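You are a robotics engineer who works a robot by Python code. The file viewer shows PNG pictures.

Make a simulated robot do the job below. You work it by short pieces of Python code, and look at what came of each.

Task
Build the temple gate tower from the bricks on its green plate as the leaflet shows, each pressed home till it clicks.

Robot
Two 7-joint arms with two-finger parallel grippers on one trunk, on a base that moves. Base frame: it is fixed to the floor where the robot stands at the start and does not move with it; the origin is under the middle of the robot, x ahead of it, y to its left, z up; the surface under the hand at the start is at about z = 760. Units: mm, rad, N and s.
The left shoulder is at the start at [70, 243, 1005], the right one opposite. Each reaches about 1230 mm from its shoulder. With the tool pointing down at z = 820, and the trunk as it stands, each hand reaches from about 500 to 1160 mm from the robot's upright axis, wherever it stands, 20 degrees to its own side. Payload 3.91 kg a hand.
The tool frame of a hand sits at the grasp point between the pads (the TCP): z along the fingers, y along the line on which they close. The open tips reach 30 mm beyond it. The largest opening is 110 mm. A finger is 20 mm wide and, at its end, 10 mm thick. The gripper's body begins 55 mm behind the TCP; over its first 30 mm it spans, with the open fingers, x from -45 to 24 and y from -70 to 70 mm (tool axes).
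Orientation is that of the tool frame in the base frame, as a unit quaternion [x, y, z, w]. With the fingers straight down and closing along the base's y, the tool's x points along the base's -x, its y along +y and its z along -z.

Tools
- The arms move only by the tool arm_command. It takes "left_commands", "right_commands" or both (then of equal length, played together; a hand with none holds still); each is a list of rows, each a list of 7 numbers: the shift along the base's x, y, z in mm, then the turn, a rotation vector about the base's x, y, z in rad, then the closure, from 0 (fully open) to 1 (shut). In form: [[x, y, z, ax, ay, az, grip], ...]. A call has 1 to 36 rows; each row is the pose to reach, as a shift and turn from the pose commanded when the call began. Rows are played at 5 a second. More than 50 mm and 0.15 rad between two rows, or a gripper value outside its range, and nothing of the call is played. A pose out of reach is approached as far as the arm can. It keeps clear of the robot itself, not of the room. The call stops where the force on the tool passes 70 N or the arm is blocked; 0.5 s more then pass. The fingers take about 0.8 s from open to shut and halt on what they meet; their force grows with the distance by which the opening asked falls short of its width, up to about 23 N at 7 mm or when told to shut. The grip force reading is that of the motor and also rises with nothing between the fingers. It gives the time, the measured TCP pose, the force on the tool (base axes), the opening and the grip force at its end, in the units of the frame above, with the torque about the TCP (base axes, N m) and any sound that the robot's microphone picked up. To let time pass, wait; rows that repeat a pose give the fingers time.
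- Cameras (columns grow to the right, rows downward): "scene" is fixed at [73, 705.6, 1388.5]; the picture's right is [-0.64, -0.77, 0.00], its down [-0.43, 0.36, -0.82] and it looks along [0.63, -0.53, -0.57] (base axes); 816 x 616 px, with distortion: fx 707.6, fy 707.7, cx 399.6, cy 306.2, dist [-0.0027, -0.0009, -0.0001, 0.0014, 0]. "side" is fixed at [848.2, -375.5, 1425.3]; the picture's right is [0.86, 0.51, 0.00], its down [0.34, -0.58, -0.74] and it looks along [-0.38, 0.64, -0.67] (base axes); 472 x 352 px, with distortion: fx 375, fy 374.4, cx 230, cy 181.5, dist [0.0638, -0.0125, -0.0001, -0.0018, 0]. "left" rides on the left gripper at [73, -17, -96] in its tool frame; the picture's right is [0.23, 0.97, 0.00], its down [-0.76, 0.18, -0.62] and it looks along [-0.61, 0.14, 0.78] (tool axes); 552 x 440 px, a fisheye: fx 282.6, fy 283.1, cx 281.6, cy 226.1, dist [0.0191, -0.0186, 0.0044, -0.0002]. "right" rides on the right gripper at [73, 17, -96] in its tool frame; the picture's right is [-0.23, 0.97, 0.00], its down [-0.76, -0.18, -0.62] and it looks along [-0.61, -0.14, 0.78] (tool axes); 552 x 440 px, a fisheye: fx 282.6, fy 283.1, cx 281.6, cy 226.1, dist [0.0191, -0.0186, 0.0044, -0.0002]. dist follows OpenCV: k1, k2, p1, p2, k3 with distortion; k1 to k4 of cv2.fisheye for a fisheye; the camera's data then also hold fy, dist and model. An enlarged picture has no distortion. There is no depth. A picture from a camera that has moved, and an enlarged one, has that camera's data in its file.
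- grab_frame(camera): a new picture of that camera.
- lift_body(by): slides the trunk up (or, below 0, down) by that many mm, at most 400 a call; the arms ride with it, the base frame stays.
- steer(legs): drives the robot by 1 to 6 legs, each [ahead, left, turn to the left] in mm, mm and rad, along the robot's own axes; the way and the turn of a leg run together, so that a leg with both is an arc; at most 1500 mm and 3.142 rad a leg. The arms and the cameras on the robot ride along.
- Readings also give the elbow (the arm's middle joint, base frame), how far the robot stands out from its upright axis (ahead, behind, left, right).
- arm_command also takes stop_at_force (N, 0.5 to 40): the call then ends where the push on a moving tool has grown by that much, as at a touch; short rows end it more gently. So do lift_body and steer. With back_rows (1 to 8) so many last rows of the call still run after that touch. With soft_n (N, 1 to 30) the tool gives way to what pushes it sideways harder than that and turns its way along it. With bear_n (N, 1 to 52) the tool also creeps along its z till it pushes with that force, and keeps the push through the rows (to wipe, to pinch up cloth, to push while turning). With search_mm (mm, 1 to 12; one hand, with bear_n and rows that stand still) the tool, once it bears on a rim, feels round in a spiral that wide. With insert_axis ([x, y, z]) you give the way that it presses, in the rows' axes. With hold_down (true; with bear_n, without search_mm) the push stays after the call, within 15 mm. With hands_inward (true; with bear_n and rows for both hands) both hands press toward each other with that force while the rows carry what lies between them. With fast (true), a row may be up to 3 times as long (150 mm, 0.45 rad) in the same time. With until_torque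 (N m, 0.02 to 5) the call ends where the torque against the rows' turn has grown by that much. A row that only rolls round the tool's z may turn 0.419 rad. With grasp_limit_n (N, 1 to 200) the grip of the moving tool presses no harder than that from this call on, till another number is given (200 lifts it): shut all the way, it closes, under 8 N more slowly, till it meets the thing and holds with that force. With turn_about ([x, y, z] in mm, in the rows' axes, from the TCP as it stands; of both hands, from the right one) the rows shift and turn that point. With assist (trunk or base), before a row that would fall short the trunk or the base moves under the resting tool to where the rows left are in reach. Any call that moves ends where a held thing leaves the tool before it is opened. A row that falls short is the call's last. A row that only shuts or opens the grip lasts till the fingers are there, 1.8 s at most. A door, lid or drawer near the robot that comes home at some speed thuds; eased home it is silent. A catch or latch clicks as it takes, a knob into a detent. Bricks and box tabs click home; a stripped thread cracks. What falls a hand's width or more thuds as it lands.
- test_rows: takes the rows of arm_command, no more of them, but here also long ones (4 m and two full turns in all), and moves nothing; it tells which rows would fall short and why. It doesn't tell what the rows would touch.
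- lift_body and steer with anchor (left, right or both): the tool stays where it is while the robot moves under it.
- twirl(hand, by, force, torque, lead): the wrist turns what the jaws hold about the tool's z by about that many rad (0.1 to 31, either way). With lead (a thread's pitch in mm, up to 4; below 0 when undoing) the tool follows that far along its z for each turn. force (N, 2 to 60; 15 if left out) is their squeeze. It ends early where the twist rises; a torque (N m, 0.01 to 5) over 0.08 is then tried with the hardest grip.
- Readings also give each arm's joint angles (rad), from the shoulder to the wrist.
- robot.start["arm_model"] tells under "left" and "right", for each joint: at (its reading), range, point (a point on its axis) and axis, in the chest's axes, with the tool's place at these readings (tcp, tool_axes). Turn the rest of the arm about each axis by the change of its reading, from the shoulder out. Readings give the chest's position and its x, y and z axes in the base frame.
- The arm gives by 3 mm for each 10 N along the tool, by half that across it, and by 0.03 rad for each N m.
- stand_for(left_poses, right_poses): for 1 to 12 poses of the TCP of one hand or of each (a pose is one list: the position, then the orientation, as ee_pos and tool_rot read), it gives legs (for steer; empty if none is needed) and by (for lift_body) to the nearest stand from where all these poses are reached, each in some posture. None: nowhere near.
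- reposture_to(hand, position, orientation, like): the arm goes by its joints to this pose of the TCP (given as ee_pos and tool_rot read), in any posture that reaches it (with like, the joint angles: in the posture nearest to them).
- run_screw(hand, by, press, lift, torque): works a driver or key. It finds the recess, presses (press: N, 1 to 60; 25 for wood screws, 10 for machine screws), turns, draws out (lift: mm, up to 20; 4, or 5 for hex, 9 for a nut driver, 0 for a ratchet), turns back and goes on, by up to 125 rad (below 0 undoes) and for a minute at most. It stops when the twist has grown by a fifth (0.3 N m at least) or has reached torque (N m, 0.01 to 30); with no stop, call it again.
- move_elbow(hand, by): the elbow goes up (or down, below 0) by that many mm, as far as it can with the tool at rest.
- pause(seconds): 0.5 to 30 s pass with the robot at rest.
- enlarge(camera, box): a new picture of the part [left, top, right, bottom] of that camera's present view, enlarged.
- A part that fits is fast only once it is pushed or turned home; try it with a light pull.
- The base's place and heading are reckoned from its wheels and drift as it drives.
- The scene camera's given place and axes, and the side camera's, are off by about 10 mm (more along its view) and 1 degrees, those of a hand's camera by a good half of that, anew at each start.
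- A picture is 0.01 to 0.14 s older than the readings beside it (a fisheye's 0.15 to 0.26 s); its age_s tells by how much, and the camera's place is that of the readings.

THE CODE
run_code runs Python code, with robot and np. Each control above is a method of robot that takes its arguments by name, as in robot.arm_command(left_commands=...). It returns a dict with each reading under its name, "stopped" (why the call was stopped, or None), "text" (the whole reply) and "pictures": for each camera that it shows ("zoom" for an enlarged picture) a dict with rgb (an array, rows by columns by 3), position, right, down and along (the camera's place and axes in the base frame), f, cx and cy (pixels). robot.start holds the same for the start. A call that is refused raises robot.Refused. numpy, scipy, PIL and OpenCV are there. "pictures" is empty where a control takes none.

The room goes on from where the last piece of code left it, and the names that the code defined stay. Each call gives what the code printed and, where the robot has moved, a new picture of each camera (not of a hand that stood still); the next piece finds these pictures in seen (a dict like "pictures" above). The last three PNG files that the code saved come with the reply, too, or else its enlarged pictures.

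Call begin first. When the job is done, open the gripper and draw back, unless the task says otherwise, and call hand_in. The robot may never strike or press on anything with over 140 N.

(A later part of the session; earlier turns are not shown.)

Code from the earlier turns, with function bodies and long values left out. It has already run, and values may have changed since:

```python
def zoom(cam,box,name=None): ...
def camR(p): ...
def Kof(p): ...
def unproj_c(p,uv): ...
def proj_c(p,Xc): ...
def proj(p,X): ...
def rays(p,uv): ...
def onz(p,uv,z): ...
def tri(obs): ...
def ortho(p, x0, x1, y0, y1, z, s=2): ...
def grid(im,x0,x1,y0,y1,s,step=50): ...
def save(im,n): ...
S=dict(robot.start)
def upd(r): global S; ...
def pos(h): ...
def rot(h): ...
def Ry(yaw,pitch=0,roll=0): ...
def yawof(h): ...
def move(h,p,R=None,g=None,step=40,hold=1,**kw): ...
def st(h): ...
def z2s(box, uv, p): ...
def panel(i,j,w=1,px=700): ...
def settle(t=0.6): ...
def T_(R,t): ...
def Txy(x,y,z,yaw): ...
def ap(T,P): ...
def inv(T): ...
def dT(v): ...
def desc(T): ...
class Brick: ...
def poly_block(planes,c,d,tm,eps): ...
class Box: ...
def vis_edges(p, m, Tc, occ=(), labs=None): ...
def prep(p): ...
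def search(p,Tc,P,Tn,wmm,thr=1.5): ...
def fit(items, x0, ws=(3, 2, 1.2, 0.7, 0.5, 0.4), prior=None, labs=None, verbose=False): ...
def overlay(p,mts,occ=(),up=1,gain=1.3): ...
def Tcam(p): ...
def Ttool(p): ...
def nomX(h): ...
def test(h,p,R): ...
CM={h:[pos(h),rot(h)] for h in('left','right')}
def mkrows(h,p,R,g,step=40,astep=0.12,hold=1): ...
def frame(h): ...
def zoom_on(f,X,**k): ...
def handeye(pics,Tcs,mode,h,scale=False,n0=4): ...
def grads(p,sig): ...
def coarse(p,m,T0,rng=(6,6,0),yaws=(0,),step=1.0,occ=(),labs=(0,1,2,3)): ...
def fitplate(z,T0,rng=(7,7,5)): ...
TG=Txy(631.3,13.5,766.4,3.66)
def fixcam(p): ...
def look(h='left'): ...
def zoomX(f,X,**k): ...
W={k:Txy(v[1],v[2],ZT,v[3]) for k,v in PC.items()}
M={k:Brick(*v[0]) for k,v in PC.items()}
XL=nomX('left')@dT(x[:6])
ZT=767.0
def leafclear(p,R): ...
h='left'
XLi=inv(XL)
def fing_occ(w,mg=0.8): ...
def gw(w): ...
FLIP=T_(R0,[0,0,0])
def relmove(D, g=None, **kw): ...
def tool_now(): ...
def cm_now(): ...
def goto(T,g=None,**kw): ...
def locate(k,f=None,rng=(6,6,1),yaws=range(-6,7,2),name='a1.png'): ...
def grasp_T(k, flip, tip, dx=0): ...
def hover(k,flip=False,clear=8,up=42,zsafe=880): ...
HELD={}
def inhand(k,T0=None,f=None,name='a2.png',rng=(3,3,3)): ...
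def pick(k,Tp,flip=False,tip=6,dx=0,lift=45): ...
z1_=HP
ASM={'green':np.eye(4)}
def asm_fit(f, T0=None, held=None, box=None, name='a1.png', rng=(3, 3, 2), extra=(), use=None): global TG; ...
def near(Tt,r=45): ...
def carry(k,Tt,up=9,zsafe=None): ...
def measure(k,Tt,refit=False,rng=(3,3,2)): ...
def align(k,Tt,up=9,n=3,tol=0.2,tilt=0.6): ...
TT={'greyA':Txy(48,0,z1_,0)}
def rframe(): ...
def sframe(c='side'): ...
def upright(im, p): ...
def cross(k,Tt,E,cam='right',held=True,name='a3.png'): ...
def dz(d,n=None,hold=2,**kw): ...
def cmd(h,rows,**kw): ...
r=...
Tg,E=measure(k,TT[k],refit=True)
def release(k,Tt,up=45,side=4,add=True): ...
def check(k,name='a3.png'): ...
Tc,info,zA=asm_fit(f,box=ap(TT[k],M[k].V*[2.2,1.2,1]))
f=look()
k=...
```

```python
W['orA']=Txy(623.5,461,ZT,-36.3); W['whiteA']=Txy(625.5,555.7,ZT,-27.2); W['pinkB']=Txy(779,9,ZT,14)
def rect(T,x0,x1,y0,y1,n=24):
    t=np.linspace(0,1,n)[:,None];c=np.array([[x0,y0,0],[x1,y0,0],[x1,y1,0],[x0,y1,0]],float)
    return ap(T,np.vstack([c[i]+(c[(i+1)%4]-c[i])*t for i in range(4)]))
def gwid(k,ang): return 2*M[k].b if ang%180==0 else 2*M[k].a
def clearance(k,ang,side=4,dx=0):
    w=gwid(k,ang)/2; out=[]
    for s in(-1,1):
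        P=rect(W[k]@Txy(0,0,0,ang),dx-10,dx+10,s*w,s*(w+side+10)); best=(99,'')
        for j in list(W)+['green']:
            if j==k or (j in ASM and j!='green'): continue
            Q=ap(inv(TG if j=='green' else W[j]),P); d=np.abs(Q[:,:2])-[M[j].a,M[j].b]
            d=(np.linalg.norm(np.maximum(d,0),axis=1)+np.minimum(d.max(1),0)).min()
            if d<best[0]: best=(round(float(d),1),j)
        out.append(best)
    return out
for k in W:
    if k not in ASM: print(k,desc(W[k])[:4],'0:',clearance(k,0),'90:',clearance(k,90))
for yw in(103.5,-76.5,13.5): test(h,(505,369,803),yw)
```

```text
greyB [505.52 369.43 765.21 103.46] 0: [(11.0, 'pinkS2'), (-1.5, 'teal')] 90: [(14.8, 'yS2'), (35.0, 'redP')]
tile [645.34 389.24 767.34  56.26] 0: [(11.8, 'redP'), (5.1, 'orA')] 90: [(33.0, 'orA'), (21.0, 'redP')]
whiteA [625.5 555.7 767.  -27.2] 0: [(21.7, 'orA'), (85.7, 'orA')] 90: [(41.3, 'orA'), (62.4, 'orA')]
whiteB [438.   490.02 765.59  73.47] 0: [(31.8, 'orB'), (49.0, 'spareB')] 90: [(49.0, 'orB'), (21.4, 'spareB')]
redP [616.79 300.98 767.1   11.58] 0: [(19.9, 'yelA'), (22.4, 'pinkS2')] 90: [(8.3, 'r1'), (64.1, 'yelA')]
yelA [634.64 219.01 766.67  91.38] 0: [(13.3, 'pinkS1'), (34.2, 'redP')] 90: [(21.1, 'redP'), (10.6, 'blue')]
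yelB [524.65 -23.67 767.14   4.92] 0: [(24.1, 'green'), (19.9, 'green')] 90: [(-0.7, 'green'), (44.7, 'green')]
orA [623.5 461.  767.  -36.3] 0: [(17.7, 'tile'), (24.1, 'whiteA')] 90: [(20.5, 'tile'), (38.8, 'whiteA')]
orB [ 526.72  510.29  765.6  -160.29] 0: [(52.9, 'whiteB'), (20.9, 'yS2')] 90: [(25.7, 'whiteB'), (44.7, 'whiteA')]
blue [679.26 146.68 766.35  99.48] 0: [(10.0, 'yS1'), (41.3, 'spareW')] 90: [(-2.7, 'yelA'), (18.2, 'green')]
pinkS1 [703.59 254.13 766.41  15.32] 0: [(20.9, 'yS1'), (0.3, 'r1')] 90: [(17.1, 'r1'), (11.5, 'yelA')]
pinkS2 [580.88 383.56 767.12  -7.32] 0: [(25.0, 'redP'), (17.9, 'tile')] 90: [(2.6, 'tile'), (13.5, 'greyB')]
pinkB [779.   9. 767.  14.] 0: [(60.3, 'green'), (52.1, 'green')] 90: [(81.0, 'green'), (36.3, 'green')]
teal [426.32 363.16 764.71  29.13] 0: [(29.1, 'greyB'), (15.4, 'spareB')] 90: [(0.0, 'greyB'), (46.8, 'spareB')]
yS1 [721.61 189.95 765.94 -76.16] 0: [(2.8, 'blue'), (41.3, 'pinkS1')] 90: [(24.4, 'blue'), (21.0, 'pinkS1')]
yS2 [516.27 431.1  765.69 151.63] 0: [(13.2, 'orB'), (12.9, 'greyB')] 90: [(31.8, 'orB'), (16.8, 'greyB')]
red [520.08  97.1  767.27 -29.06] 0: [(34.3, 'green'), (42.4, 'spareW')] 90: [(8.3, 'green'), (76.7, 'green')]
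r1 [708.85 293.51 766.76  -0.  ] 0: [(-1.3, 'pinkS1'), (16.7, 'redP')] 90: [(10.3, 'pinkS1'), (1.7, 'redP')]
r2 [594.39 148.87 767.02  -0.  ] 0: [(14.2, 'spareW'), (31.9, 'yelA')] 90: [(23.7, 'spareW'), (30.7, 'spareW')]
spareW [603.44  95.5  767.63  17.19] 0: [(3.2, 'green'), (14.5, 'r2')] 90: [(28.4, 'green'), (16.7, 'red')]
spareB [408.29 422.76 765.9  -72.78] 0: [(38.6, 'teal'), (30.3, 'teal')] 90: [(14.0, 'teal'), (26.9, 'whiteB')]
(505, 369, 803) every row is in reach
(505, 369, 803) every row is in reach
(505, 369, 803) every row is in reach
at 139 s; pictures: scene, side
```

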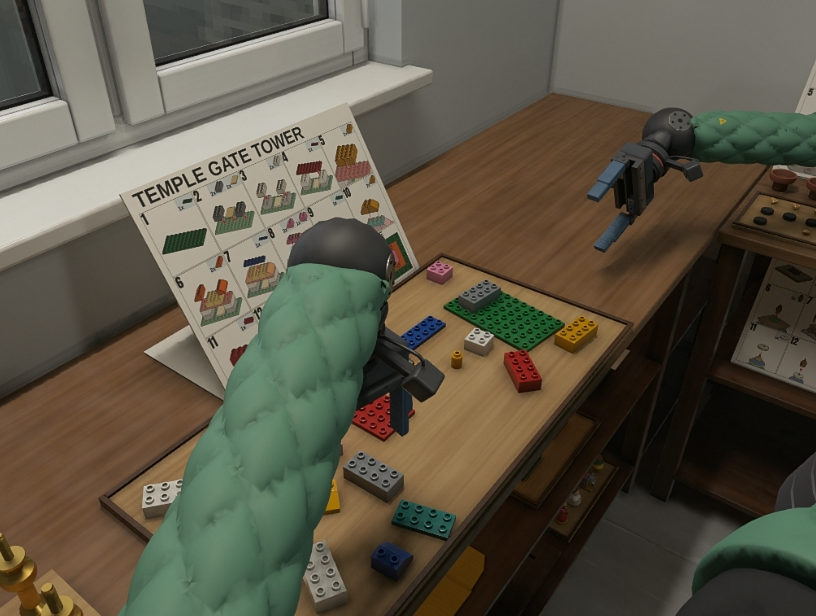

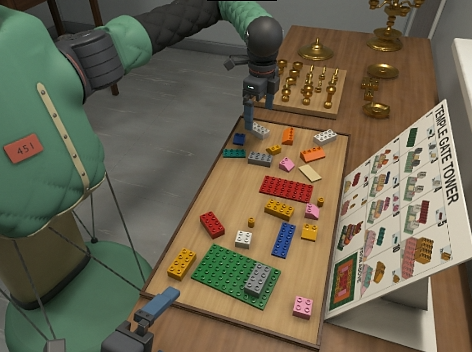

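```python
HW={}
def grasp_T(k,ang,tip,dx=0): return Txy(0,0,0,ang)@Txy(dx,0,tip+30,0)@FLIP
def hover(k,ang=0,side=5,up=42,zsafe=880):
    m=M[k]; G=W[k]@grasp_T(k,ang,up); g=gw(gwid(k,ang)+2*side)
    if np.linalg.norm(G[:2,3]-pos(h)[:2])>15:
        if CM[h][0][2]<zsafe-1: move(h,[*CM[h][0][:2],zsafe],None,hold=0)
        G2=G.copy();G2[2,3]=max(zsafe,G[2,3]); goto(G2,g,hold=0)
    goto(G,g); return locate(k,name=None)
def inhand(k,T0=None,f=None,name='a2.png',rng=(3,3,3),tp=25):
    f=f or look(); m=M[k]; T0=HELD[k] if T0 is None else T0
    occ=fing_occ(HW[k])
    z=zoomX(f,ap(Ttool(f)@T0,m.V),margin=10)
    T1,s=coarse(z,m,XLi@T0,rng,step=0.75,occ=occ)
    def pr(x):
        Rm=(FLIP@XL@T1@dT(x))[:3,:3]; return np.r_[Rm[0,2]*tp,Rm[1,2]*tp,x[5]*(100 if m.kind=='round' else 1)]
    x,info=fit([(z,m,lambda x:T1@dT(x),lambda x:occ)],np.zeros(6),ws=(1.2,1,.7,.5,.4),prior=pr)
    HELD[k]=XL@T1@dT(x); print('in hand',k,desc(FLIP@HELD[k]),info,'w',f['w'])
    if name: save(overlay(z,[(m,T1@dT(x))],occ,gain=1.4),name)
    return HELD[k]
def pick(k,Tp,ang=0,tip=6,dx=0,lift=45):
    HW[k]=gwid(k,ang); G=grasp_T(k,ang,tip,dx); D=Tp@G
    D1=Tp@grasp_T(k,ang,M[k].h+10,dx)
    relmove(D1,hold=0)
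    r=relmove(inv(D1)@D,step=8,stop_at_force=4)
    if r['stopped']: st(h); return False
    cmd(h,[[0,0,0,0,0,0,gw(HW[k]+2)]]*2)
    cmd(h,[[0,0,0,0,0,0,1]]*4); st(h)
    move(h,CM[h][0]+[0,0,lift],None,step=15); 
    inhand(k,inv(G)); return True
import inspect
_src_fix=True
def asm_fit(f,T0=None,held=None,box=None,name='a1.png',rng=(3,3,2),extra=(),use=None):
    global TG
    T0=inv(Tcam(f))@TG if T0 is None else T0
    occ=list(extra)
    if f['cam']=='left':
        occ+=fing_occ(HW[held] if held else f['w'])
        if held: occ.append((M[held],XLi@HELD[held]))
    if box is None: box=np.vstack([ap(T,M[k].V) for k,T in ASM.items()])
    z=zoomX(f,ap(Tcam(f)@T0,box),margin=4,maxw=240)
    ks=list(use or ASM)
    class U:
        def __init__(s,T):
            Ps=[];Ts=[];Ls=[]
            for k in ks:
                P,Tn,L=vis_edges(z,M[k],T@ASM[k],occ+[(M[j],T@ASM[j]) for j in ASM if j!=k]); Ps.append(ap(ASM[k],P));Ts.append(Tn@ASM[k][:3,:3].T);Ls.append(L)
            s.e=np.vstack(Ps),np.vstack(Ts),np.concatenate(Ls)
        def edges(s,c): return s.e
        def blocks(s,c,P): return np.zeros(len(P),bool)
    T1,s=coarse(z,U(T0),T0,rng,step=1.0,yaws=(-1,0,1))
    x,info=fit([(z,U(T1),lambda x:T1@dT(x),None)],np.zeros(6),ws=(1.2,1,.7,.5,.4),prior=lambda x:x*[0,0,0,30,30,0])
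    Tc=T1@dT(x); info['s']=round(float(s),2)
    if f['cam']=='left':
        d=desc(Tcam(f)@Tc); TG=Txy(d[0],d[1],ZT,d[3]); info['TG']=d
    if name:
        mts=[(M[k],Tc@T) for k,T in ASM.items()]
        if held and f['cam']=='left': mts.append((M[held],XLi@HELD[held])); occ=occ[:-1]
        save(overlay(z,mts,occ,gain=1.4,up=1.2),name)
    return Tc,info,z
def cross(k,Tt,E,cam='right',held=True,name='a3.png'):
    f=rframe() if cam=='right' else sframe(cam)
    Tl=inv(Tcam(f))@TG@Tt@E@inv(HELD[k]) if held else None
    def ex(Tl): return [(b,Tl) for b,_ in fing_occ(HW[k],1.2)] if held else []
    V=M[k].V; V=V+np.sign(V)*[18,8,0]
    box=np.vstack([ap(Tt@E,V),ap(Tt,V*[1,1,0]-[0,0,min(25,Tt[2,3])])])
    T0=inv(Tcam(f))@TG
    Tc,info,z=asm_fit(f,T0,box=box,name=None,rng=(4,4,4),extra=ex(Tl)+[(M[k],T0@Tt@E)])
    T1=Tc@Tt@E; occ=[(M[j],Tc@ASM[j]) for j in ASM]+(ex(T1@inv(HELD[k])) if held else [])
    x,i2=fit([(z,M[k],lambda x:T1@dT(x),lambda x:occ)],np.zeros(6),ws=(1.5,1,.7,.5,.4),prior=lambda x:x*[.3,.3,.3,3,3,100 if M[k].kind=='round' else 3])
    E2=E@dT(x); print(cam,'sees piece rel. seat',desc(E2),i2['n'],i2['med'],info['med'])
    im=np.hstack([upright(np.clip(z['rgb']*1.5,0,255).astype(np.uint8),z),upright(overlay(z,[(M[j],Tc@ASM[j]) for j in ASM]+[(M[k],Tc@Tt@E2)],ex(T1@inv(HELD[k])) if held else [],gain=1.5),z)])
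    if name: save(im,name)
    return E2
def release(k,Tt,up=45,side=4,add=True):
    F=S[h+'_force'][2]
    if F>5: dz(0.38*(F-3),n=2,hold=1)
    g=gw(HW[k]+2*side); cmd(h,[[0,0,0,0,0,0,g]]*4)
    move(h,CM[h][0]+[0,0,M[k].h+6],None,step=8,hold=0); move(h,CM[h][0]+[0,0,max(1,up-M[k].h-6)],None,step=20)
    if add: ASM[k]=Tt
def near(Tt,r=50):
    return np.array([[np.clip(Tt[0,3]+a,-80,80),b,zz] for a in(-r,r) for b in(-48,48) for zz in(Tt[2,3]-6,Tt[2,3]+15)])
k='greyB'; Tp=hover(k,-90); pick(k,Tp,-90)
```

```text
greyB [506.01 368.23 766.88 103.59  -0.05   0.03] {'n': 603, 'med': [0.066, 0.02, 0.096, 0.081, 0.157]} score 1.58
left pos [504.7 368.1 802.7] rv [ 0.11 -0.11 13.67] F [-0.5, -0.5, -0.1] T [-0.02, -0.04, 0.0] w 30.6 22.6
in hand greyB [  0.17   0.12 -36.49  90.01  -0.01  -0.05] {'n': 479, 'med': [0.017, 0.055, 0.061, 0.043, 0.08]} w 30.6
at 149 s; pictures: scene, left, side, a2.png
```

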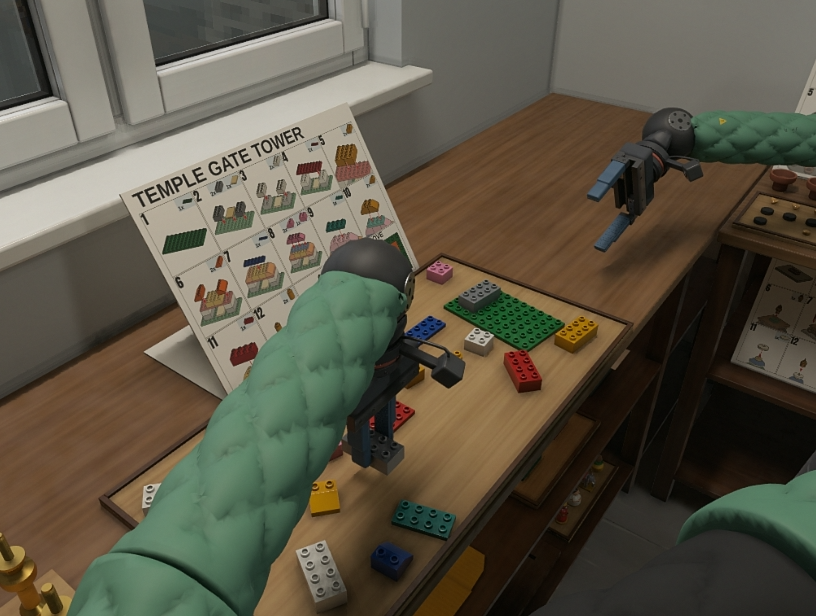

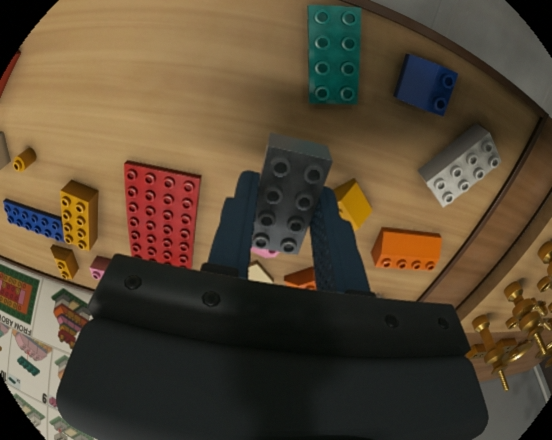

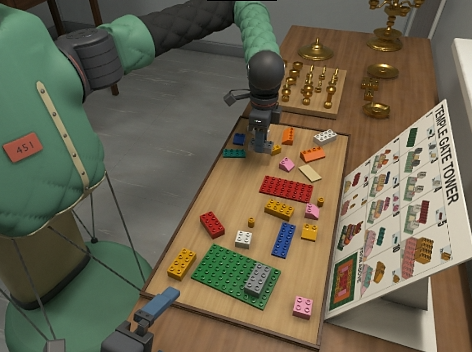

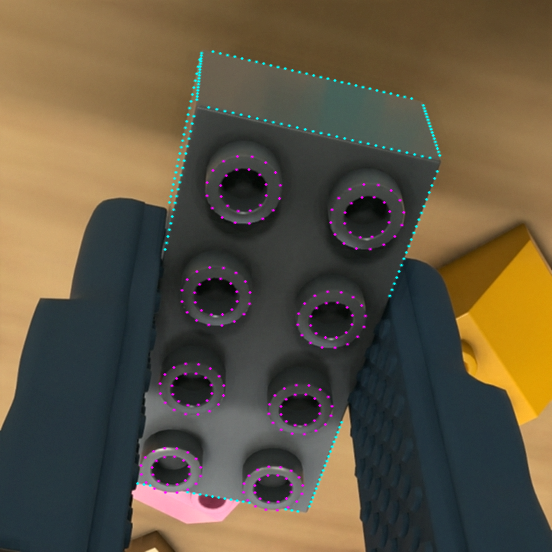

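```python
TT['greyB']=Txy(-48,0,z1_,0)
carry(k,TT[k]); E=align(k,TT[k],up=7,n=3,tol=0.35); cross(k,TT[k],E); st(h)
```

```text
in hand greyB [  0.06   0.04 -36.4   89.95   0.14   0.01] {'n': 478, 'med': [0.03, 0.061, 0.045, 0.033, 0.1]} w 30.6
piece rel. seat [-1.28  0.22 15.65 -0.28  0.58  0.04] {'n': 1171, 'med': [0.046, 0.139, 0.07, 0.071, 0.085], 's': 2.14, 'TG': array([631.  ,  14.25, 765.38,   3.63,  -0.03,  -0.1 ])}
piece rel. seat [ 0.61  0.74  6.48  0.22  0.22 -0.23] {'n': 1092, 'med': [0.041, 0.146, 0.072, 0.062, 0.089], 's': 2.05, 'TG': array([631.34,  14.4 , 766.42,   3.7 ,   0.  ,   0.  ])}
piece rel. seat [ 0.06 -0.01  7.12 -0.29 -0.06  0.19] {'n': 1122, 'med': [0.045, 0.148, 0.067, 0.058, 0.089], 's': 2.23, 'TG': array([630.94,  14.54, 766.23,   3.72,  -0.05,   0.06])}
right sees piece rel. seat [-0.1  -0.37  7.14 -0.03 -0.11  0.36] 430 [0.049, 0.116, 0.087, 0.091, 0.112] [0.028, 0.072, 0.073, 0.071, 0.08]
left pos [582.9  11.3 816.1] rv [  0.38   0.   -86.51] F [0.4, 0.1, -0.2] T [-0.03, 0.04, 0.01] w 30.6 23.2
at 158 s; pictures: scene, left, side, a2.png, a1.png, a3.png
```

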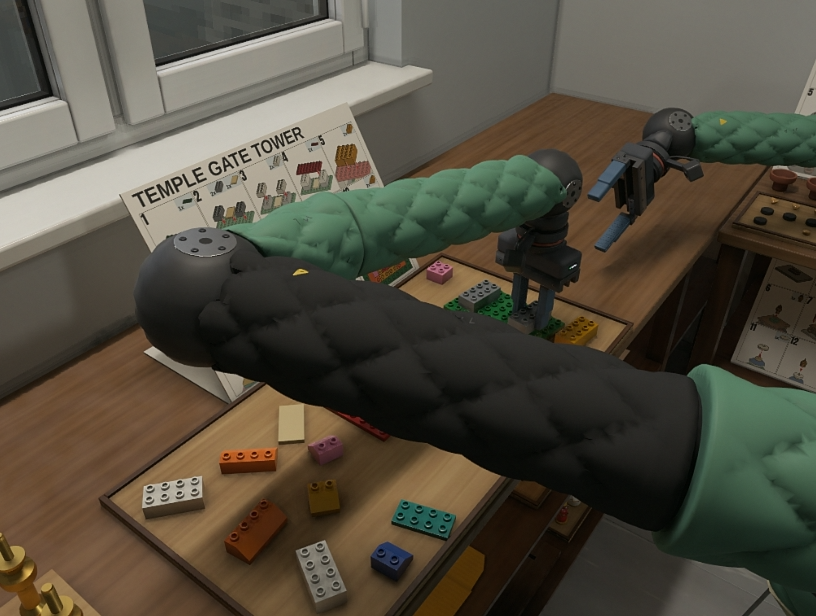

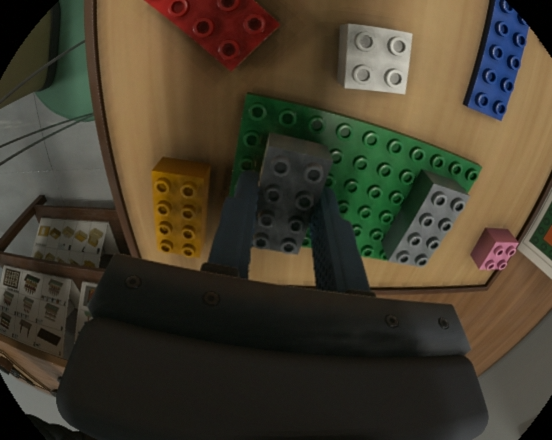

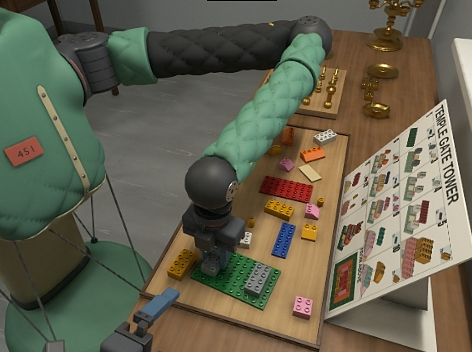

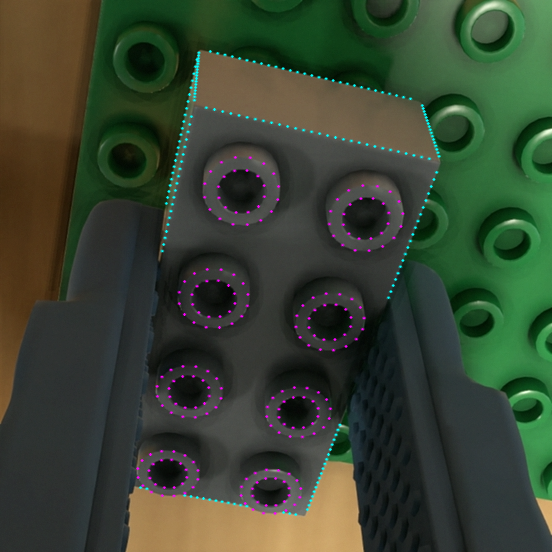

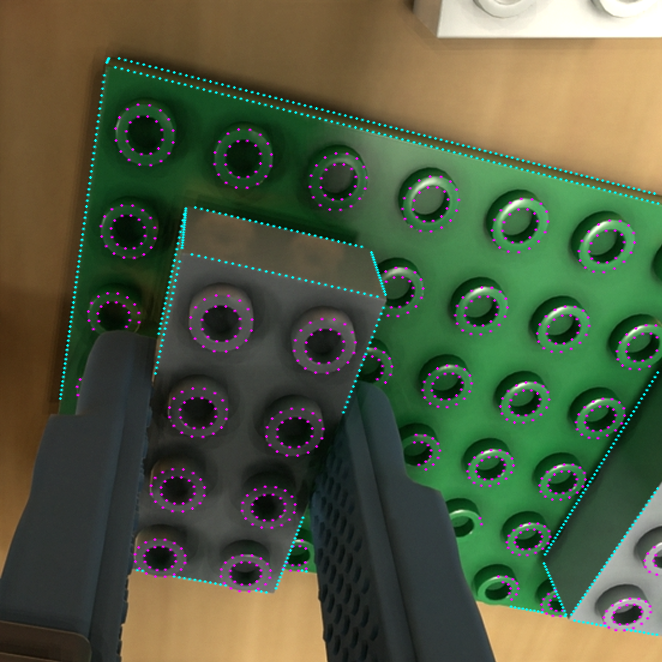

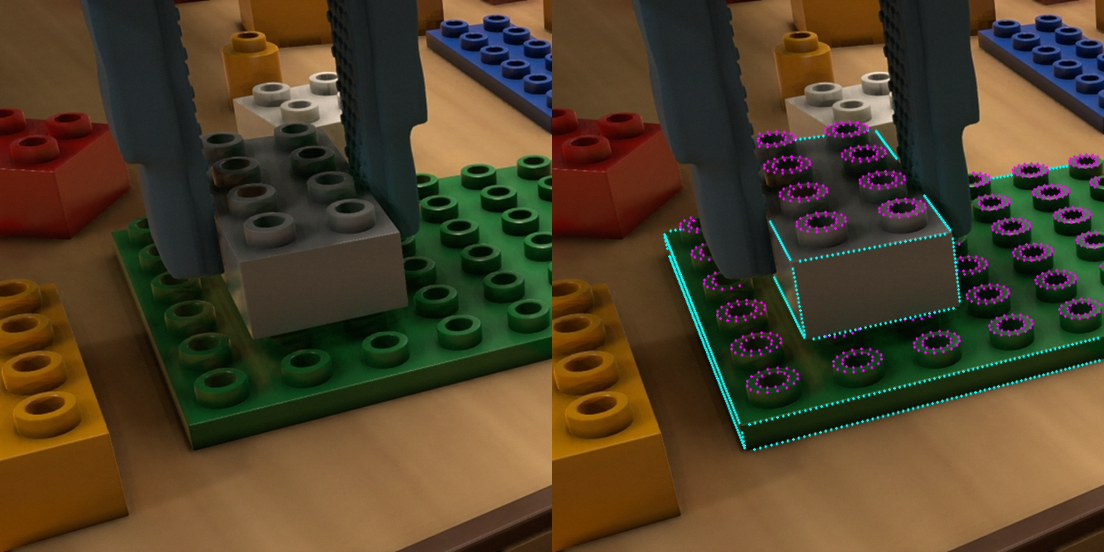

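```python
def Fz(): return S.get(h+'_mean force',S[h+'_force'])[2]
def press(fmax,step=1.5,n=25,extra=0):
    clicked=False
    for i in range(n):
        r=dz(-step); print('  z %.1f/%.1f'%(CM[h][0][2],pos(h)[2]),S[h+'_force'],S[h+'_torque'])
        if 'click' in r['text']: clicked=True; break
        if r['stopped'] or Fz()>fmax: break
    return clicked
def seat(k,Tt,E,fmax=34,f1=4):
    dz(-(desc(E)[2]-4.0))
    c=press(f1,step=1.0,n=8)
    Tg,E=measure(k,Tt); d=desc(E)
    if not c:
        if np.hypot(d[0],d[1])>0.9 or d[2]>4.6: print('NOT ENTERED'); return False,E
        c=press(fmax)
    if c: dz(-1.0)
    Tg,E=measure(k,Tt,refit=True); return c,E
c,E=seat(k,TT[k],E)
if c: release(k,TT[k]); settle(); check(k)
```

```text
z 812.6/813.1 [-0.4, -0.2, 0.7] [-0.03, 0.0, 0.01]
  z 811.6/812.8 [0.4, -0.3, 3.9] [0.02, 0.01, -0.02]
  z 810.6/812.7 [-0.8, 0.5, 6.3] [-0.02, -0.01, -0.03]
piece rel. seat [ 0.03  0.09  3.44 -0.04 -0.08  0.17] {'n': 1070, 'med': [0.041, 0.143, 0.065, 0.059, 0.089], 's': 2.08, 'TG': array([632.85,  14.  , 766.56,   3.48,  -0.11,   0.16])}
  z 809.1/811.8 [-1.6, 1.3, 8.8] [-0.03, 0.02, 0.01]
  z 807.6/811.6 [-0.2, 2.0, 10.9] [0.05, 0.03, 0.05]
  z 806.1/811.4 [-1.9, 2.2, 16.3] [0.03, 0.04, 0.01]
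  z 804.6/811.3 [-2.0, 2.0, 18.9] [0.05, 0.11, 0.0]
>> heard: click
  z 803.1/809.4 [-0.9, 1.8, 16.6] [0.11, 0.08, 0.05]
in hand greyB [  0.08   0.1  -36.39  90.08   0.03  -0.04] {'n': 469, 'med': [0.043, 0.098, 0.062, 0.053, 0.112]} w 30.6
piece rel. seat [ 0.1   0.08  0.24  0.08 -0.11  0.05] {'n': 1135, 'med': [0.044, 0.112, 0.072, 0.061, 0.076], 's': 2.25, 'TG': array([632.02,  13.14, 766.4 ,   3.57,  -0.03,   0.06])}
right sees piece rel. seat [-0.09 -0.67  0.41  0.05 -0.02  0.14] 541 [0.046, 0.037, 0.081, 0.063, 0.114] [0.026, 0.063, 0.076, 0.073, 0.078]
at 172 s; pictures: scene, left, side, a2.png, a1.png, a3.png
```

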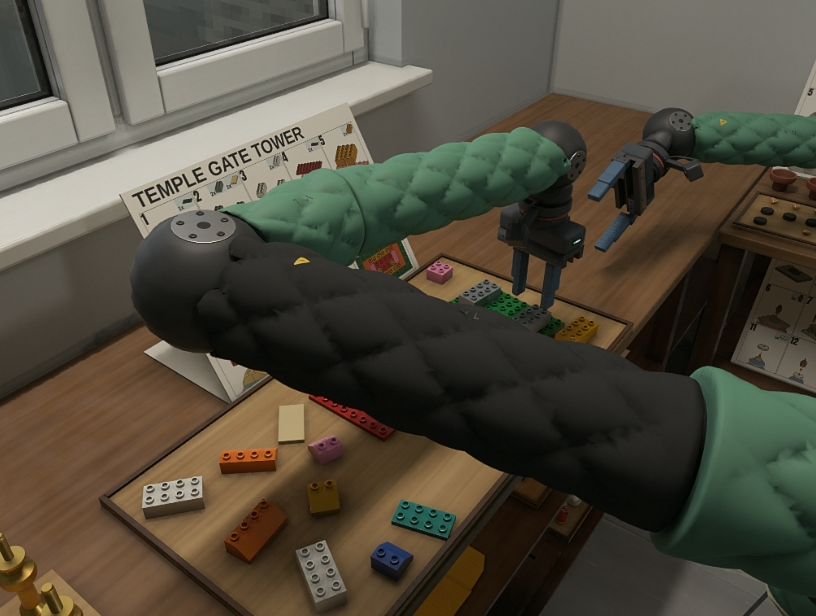

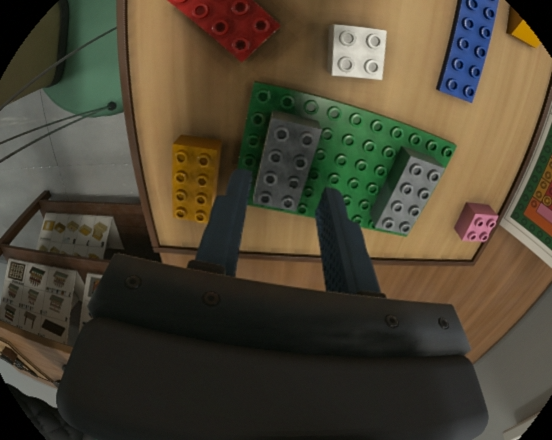

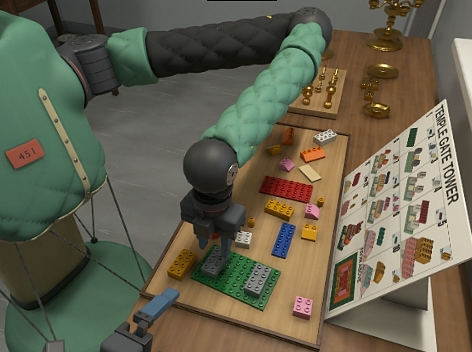

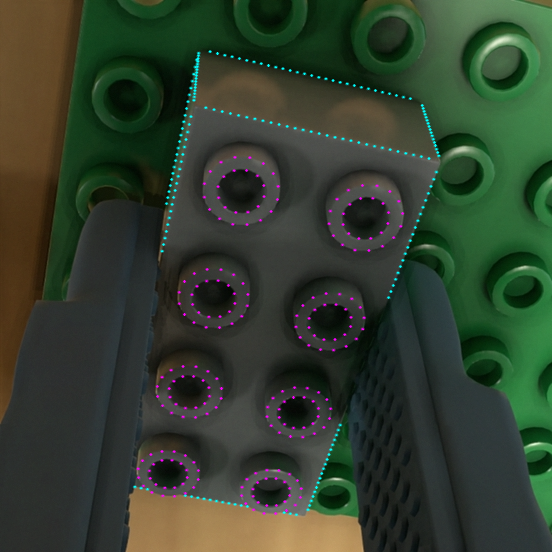

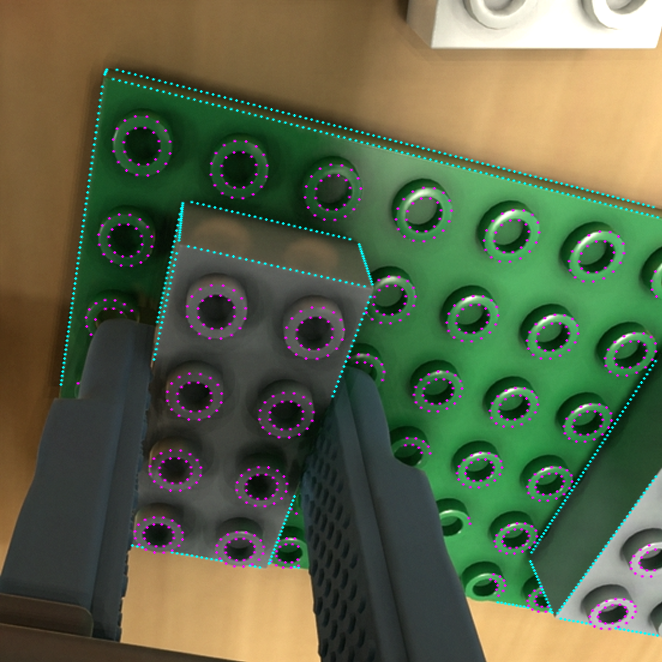

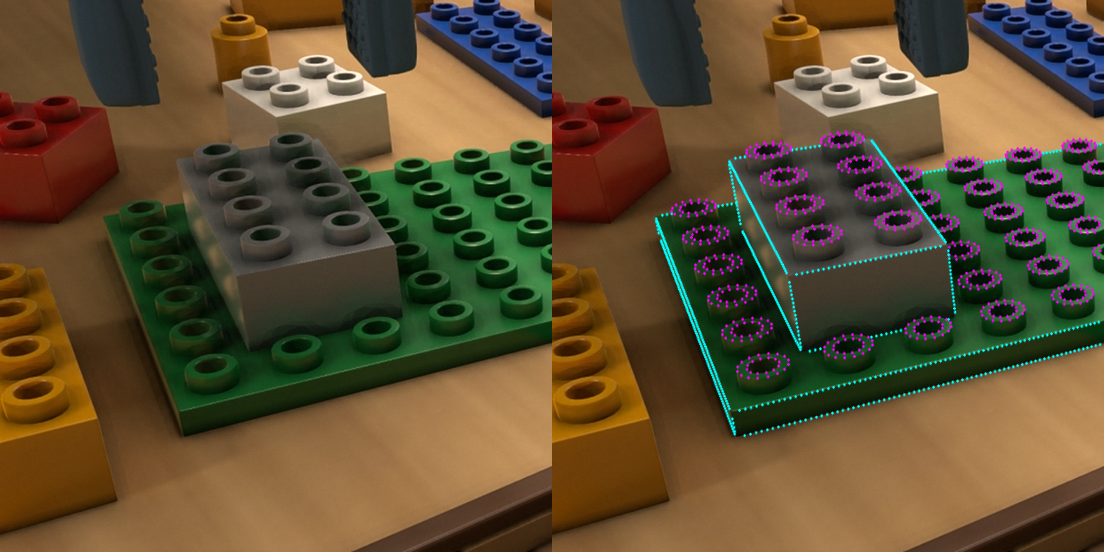

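```python
k='tile'; Tp=hover(k,0,side=4,up=30); pick(k,Tp,0,tip=1.7)
```

```text
tile [643.69 389.36 766.57  56.16  -0.04  -0.03] {'n': 249, 'med': [0.013, 0.304, None, None, None]} score 2.13
left pos [643.7 387.9 798.6] rv [ 0.48 -0.24 56.21] F [0.3, -0.4, 0.0] T [-0.02, 0.01, 0.01] w 62.9 23.8
in hand tile [  0.59   0.1  -32.18  -0.02  -0.31  -0.09] {'n': 205, 'med': [0.019, 0.065, None, None, None]} w 62.9
at 185 s; pictures: scene, left, side, a2.png
```

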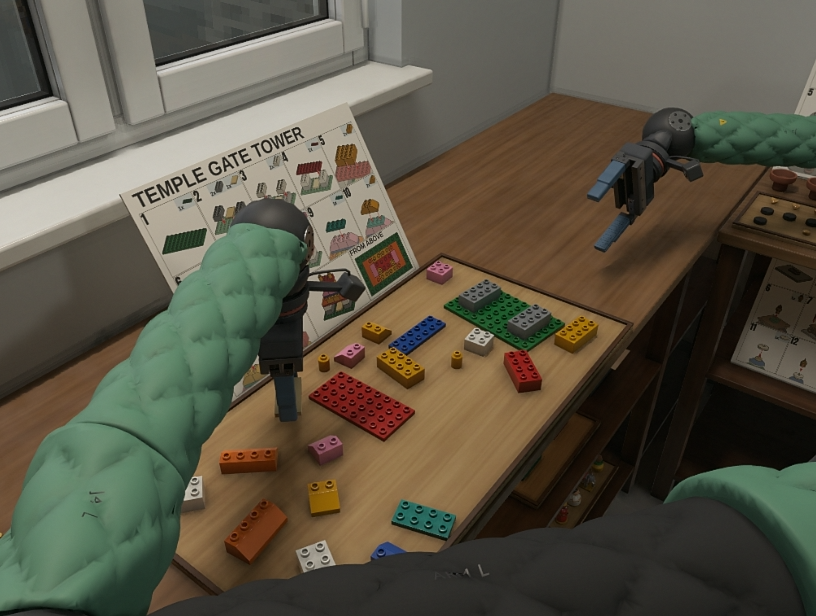

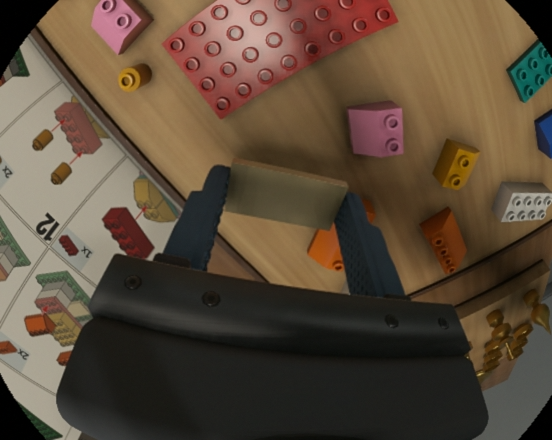

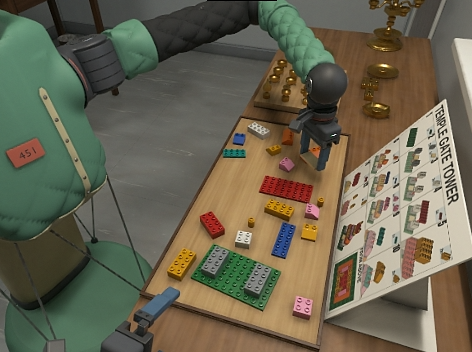

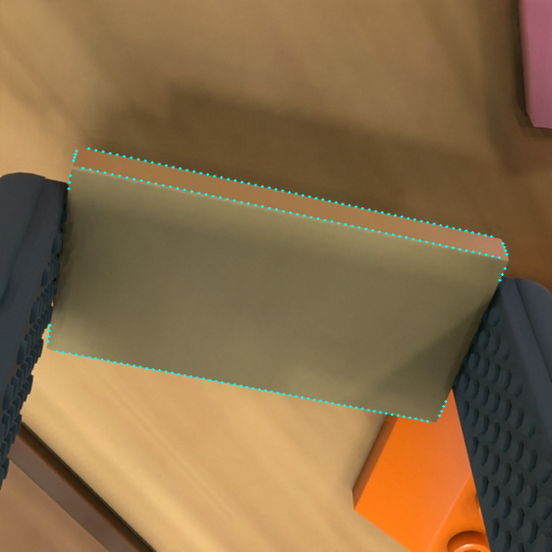

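```python
TT['tile']=Txy(0,0,z1_,0)
carry(k,TT[k],zsafe=870); E=align(k,TT[k],up=7,n=4,tol=0.3); cross(k,TT[k],E); st(h)
```

```text
in hand tile [  0.45   0.07 -31.85   0.04  -0.39  -0.06] {'n': 204, 'med': [0.01, 0.034, None, None, None]} w 62.9
piece rel. seat [-0.83 -1.05 16.47 -0.04 -0.1  -0.3 ] {'n': 1758, 'med': [0.078, 0.23, 0.084, 0.098, 0.142], 's': 2.56, 'TG': array([632.11,  14.06, 765.98,   3.29,   0.06,   0.01])}
piece rel. seat [ 0.09  0.43  6.92 -0.04 -0.1  -0.3 ] {'n': 1614, 'med': [0.065, 0.165, 0.082, 0.082, 0.152], 's': 2.34, 'TG': array([631.58,  13.34, 766.13,   3.29,   0.06,   0.02])}
piece rel. seat [ 0.25  0.11  7.16 -0.02  0.05  0.11] {'n': 1682, 'med': [0.065, 0.195, 0.09, 0.09, 0.168], 's': 2.48, 'TG': array([633.33,  13.51, 766.59,   3.38,  -0.09,  -0.05])}
right sees piece rel. seat [ 0.44 -0.07  7.01 -0.09 -0.82 -0.  ] 142 [0.044, 0.019, None, None, None] [0.065, 0.096, 0.068, 0.065, 0.07]
left pos [633.3  13.5 812. ] rv [0.11 0.34 3.32] F [-0.6, 0.2, 0.6] T [0.0, 0.0, 0.02] w 62.9 23.0
at 194 s; pictures: scene, left, side, a2.png, a1.png, a3.png
```

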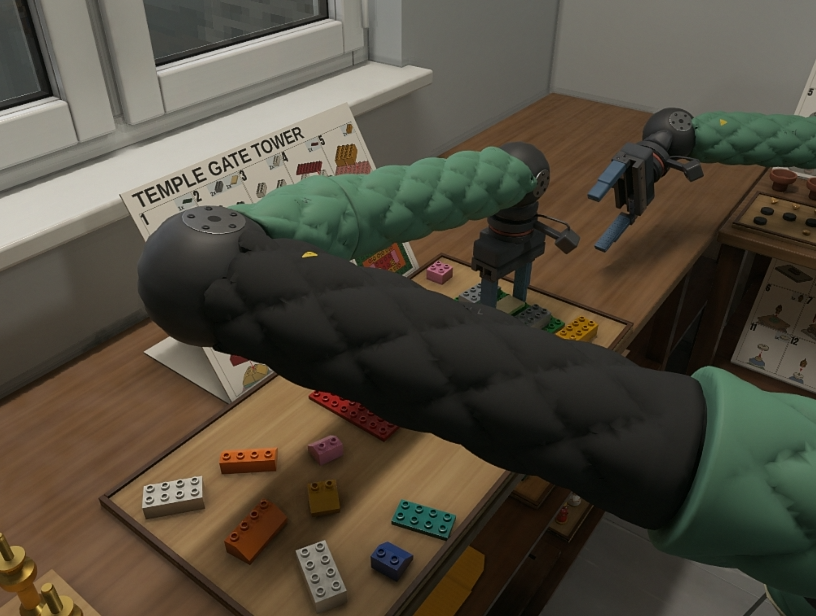

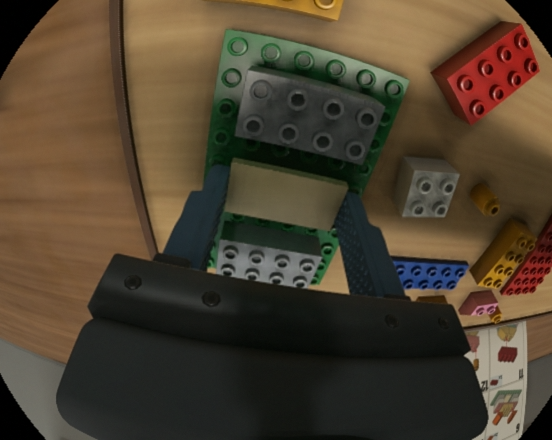

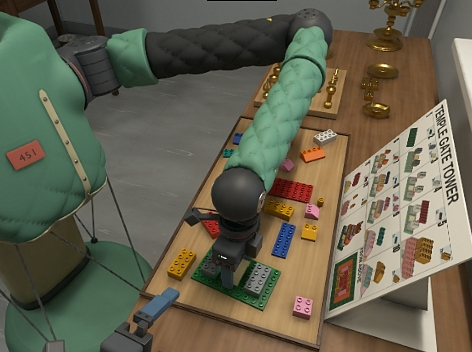

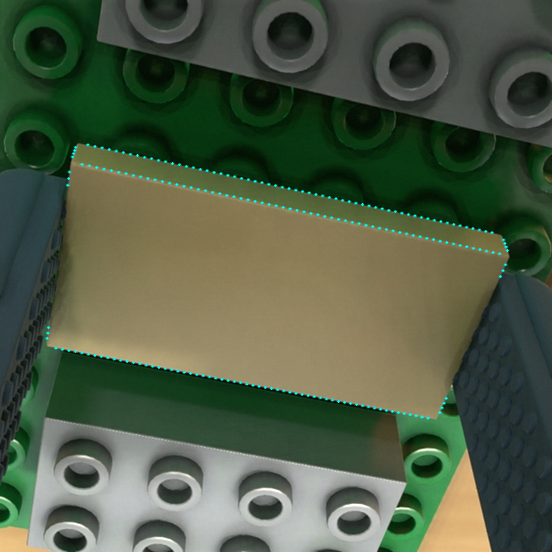

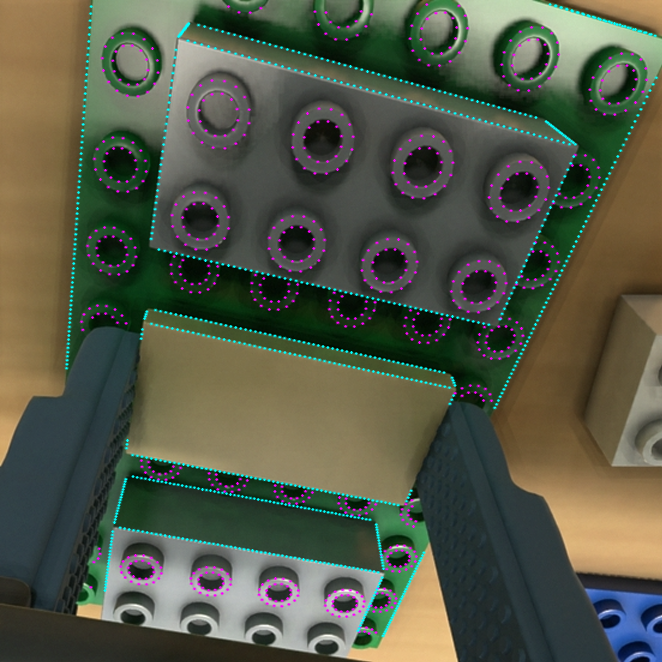

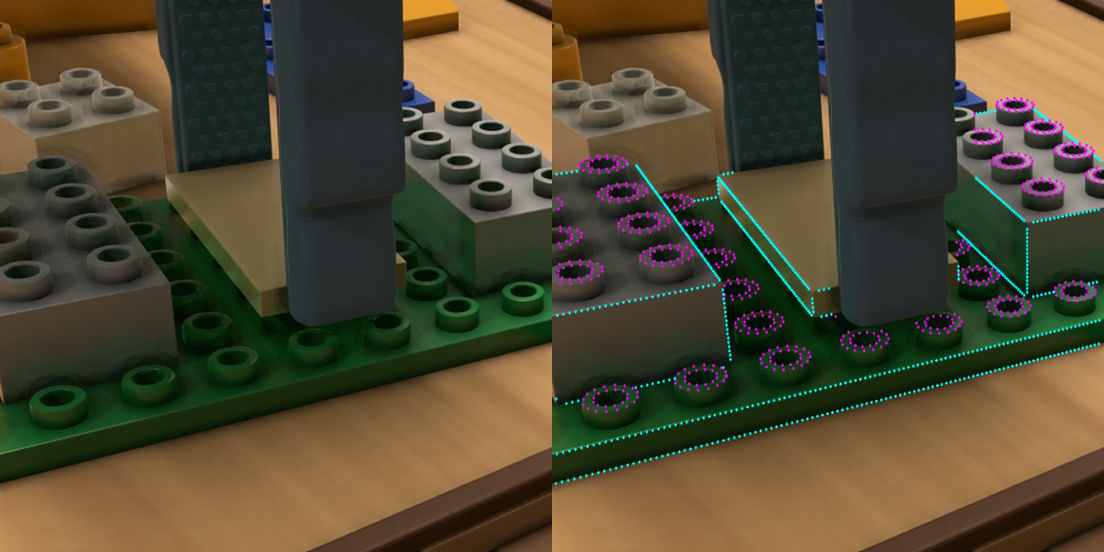

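```python
relmove(HELD[k]@Txy(-0.25,0,0,0)@inv(HELD[k]),hold=0)
dz(-(desc(E)[2]-4.0)); c=press(8,step=1.0,n=8)
Tg,E=measure(k,TT[k],refit=True); d=desc(E)
if np.hypot(d[0],d[1])<0.6 and d[2]<4.0:
    release(k,TT[k],add=False,up=30); settle(); E=cross(k,TT[k],Txy(0,0,3,0),held=False)
```

```text
z 807.0/808.0 [2.1, -1.1, 3.2] [-0.07, -0.03, 0.01]
  z 806.0/808.2 [-0.7, 0.0, 5.3] [-0.03, -0.01, -0.03]
  z 805.0/808.2 [-0.6, 0.8, 6.5] [-0.07, -0.04, -0.03]
  z 804.0/808.2 [-0.9, 1.8, 8.5] [-0.09, -0.05, -0.05]
in hand tile [  0.46   0.07 -31.85   0.02  -0.23  -0.09] {'n': 204, 'med': [0.013, 0.023, None, None, None]} w 62.9
piece rel. seat [-0.16 -0.05  4.1   0.03  0.06 -0.08] {'n': 1607, 'med': [0.062, 0.174, 0.088, 0.086, 0.138], 's': 2.49, 'TG': array([632.7 ,  11.47, 765.85,   3.2 ,  -0.06,  -0.11])}
at 199 s; pictures: scene, left, side, a2.png, a1.png
```

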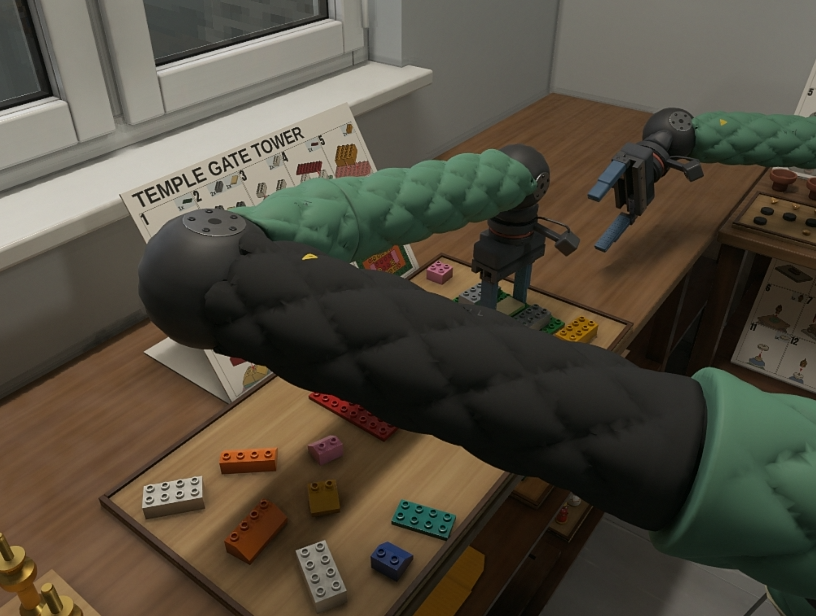

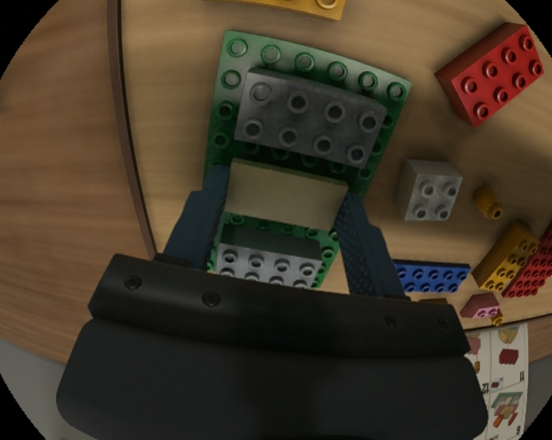

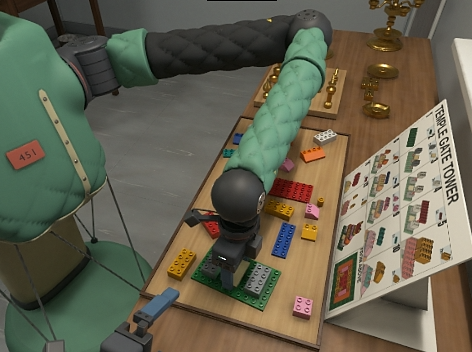

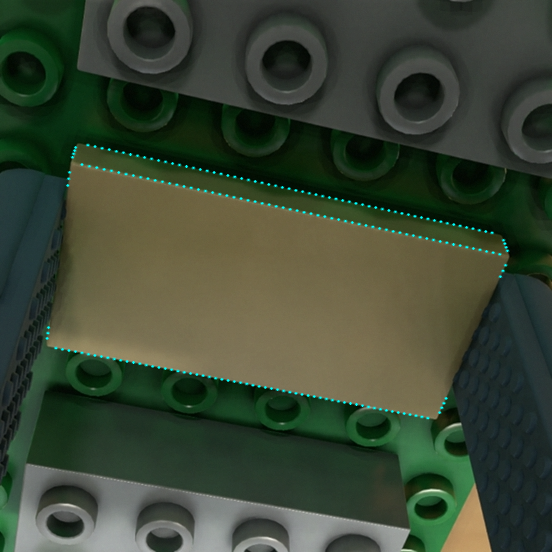

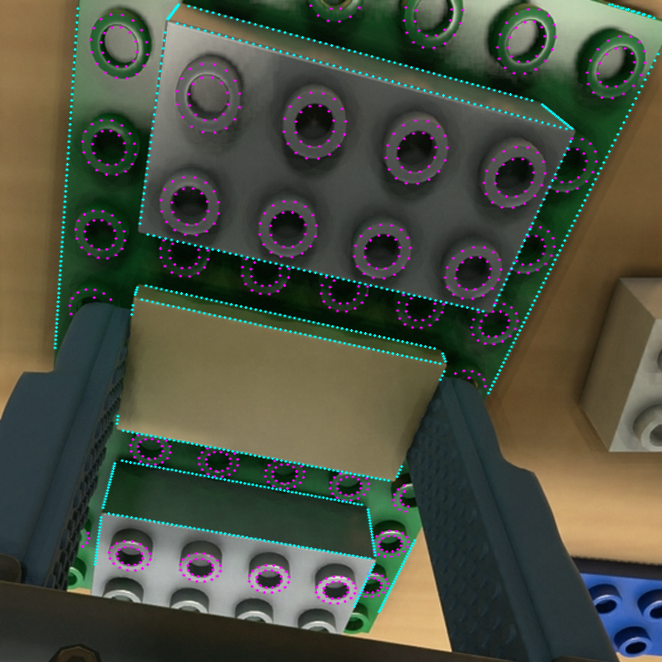

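```python
E2=cross(k,TT[k],E,name='a1.png')
c=press(13,step=1.0,n=8)
Tg,E=measure(k,TT[k],refit=True); E2=cross(k,TT[k],E)
```

```text
right sees piece rel. seat [-0.1  -0.38  3.83  0.01 -0.11 -0.26] 162 [0.041, 0.035, None, None, None] [0.064, 0.09, 0.073, 0.064, 0.074]
  z 803.0/808.2 [-2.9, 2.2, 13.8] [-0.05, -0.07, -0.04]
  z 802.0/808.2 [-1.9, 2.2, 13.9] [-0.08, 0.0, -0.04]
in hand tile [  0.46   0.07 -31.85   0.02  -0.23  -0.08] {'n': 204, 'med': [0.013, 0.023, None, None, None]} w 62.9
piece rel. seat [-0.16 -0.07  4.07  0.03 -0.01 -0.07] {'n': 1614, 'med': [0.061, 0.172, 0.087, 0.085, 0.15], 's': 2.6, 'TG': array([632.67,  11.48, 765.87,   3.2 ,  -0.11,  -0.  ])}
right sees piece rel. seat [-0.11 -0.45  3.84  0.03 -0.25 -0.27] 162 [0.047, 0.031, None, None, None] [0.071, 0.098, 0.074, 0.069, 0.081]
at 201 s; pictures: scene, side, a2.png, a1.png, a3.png
```

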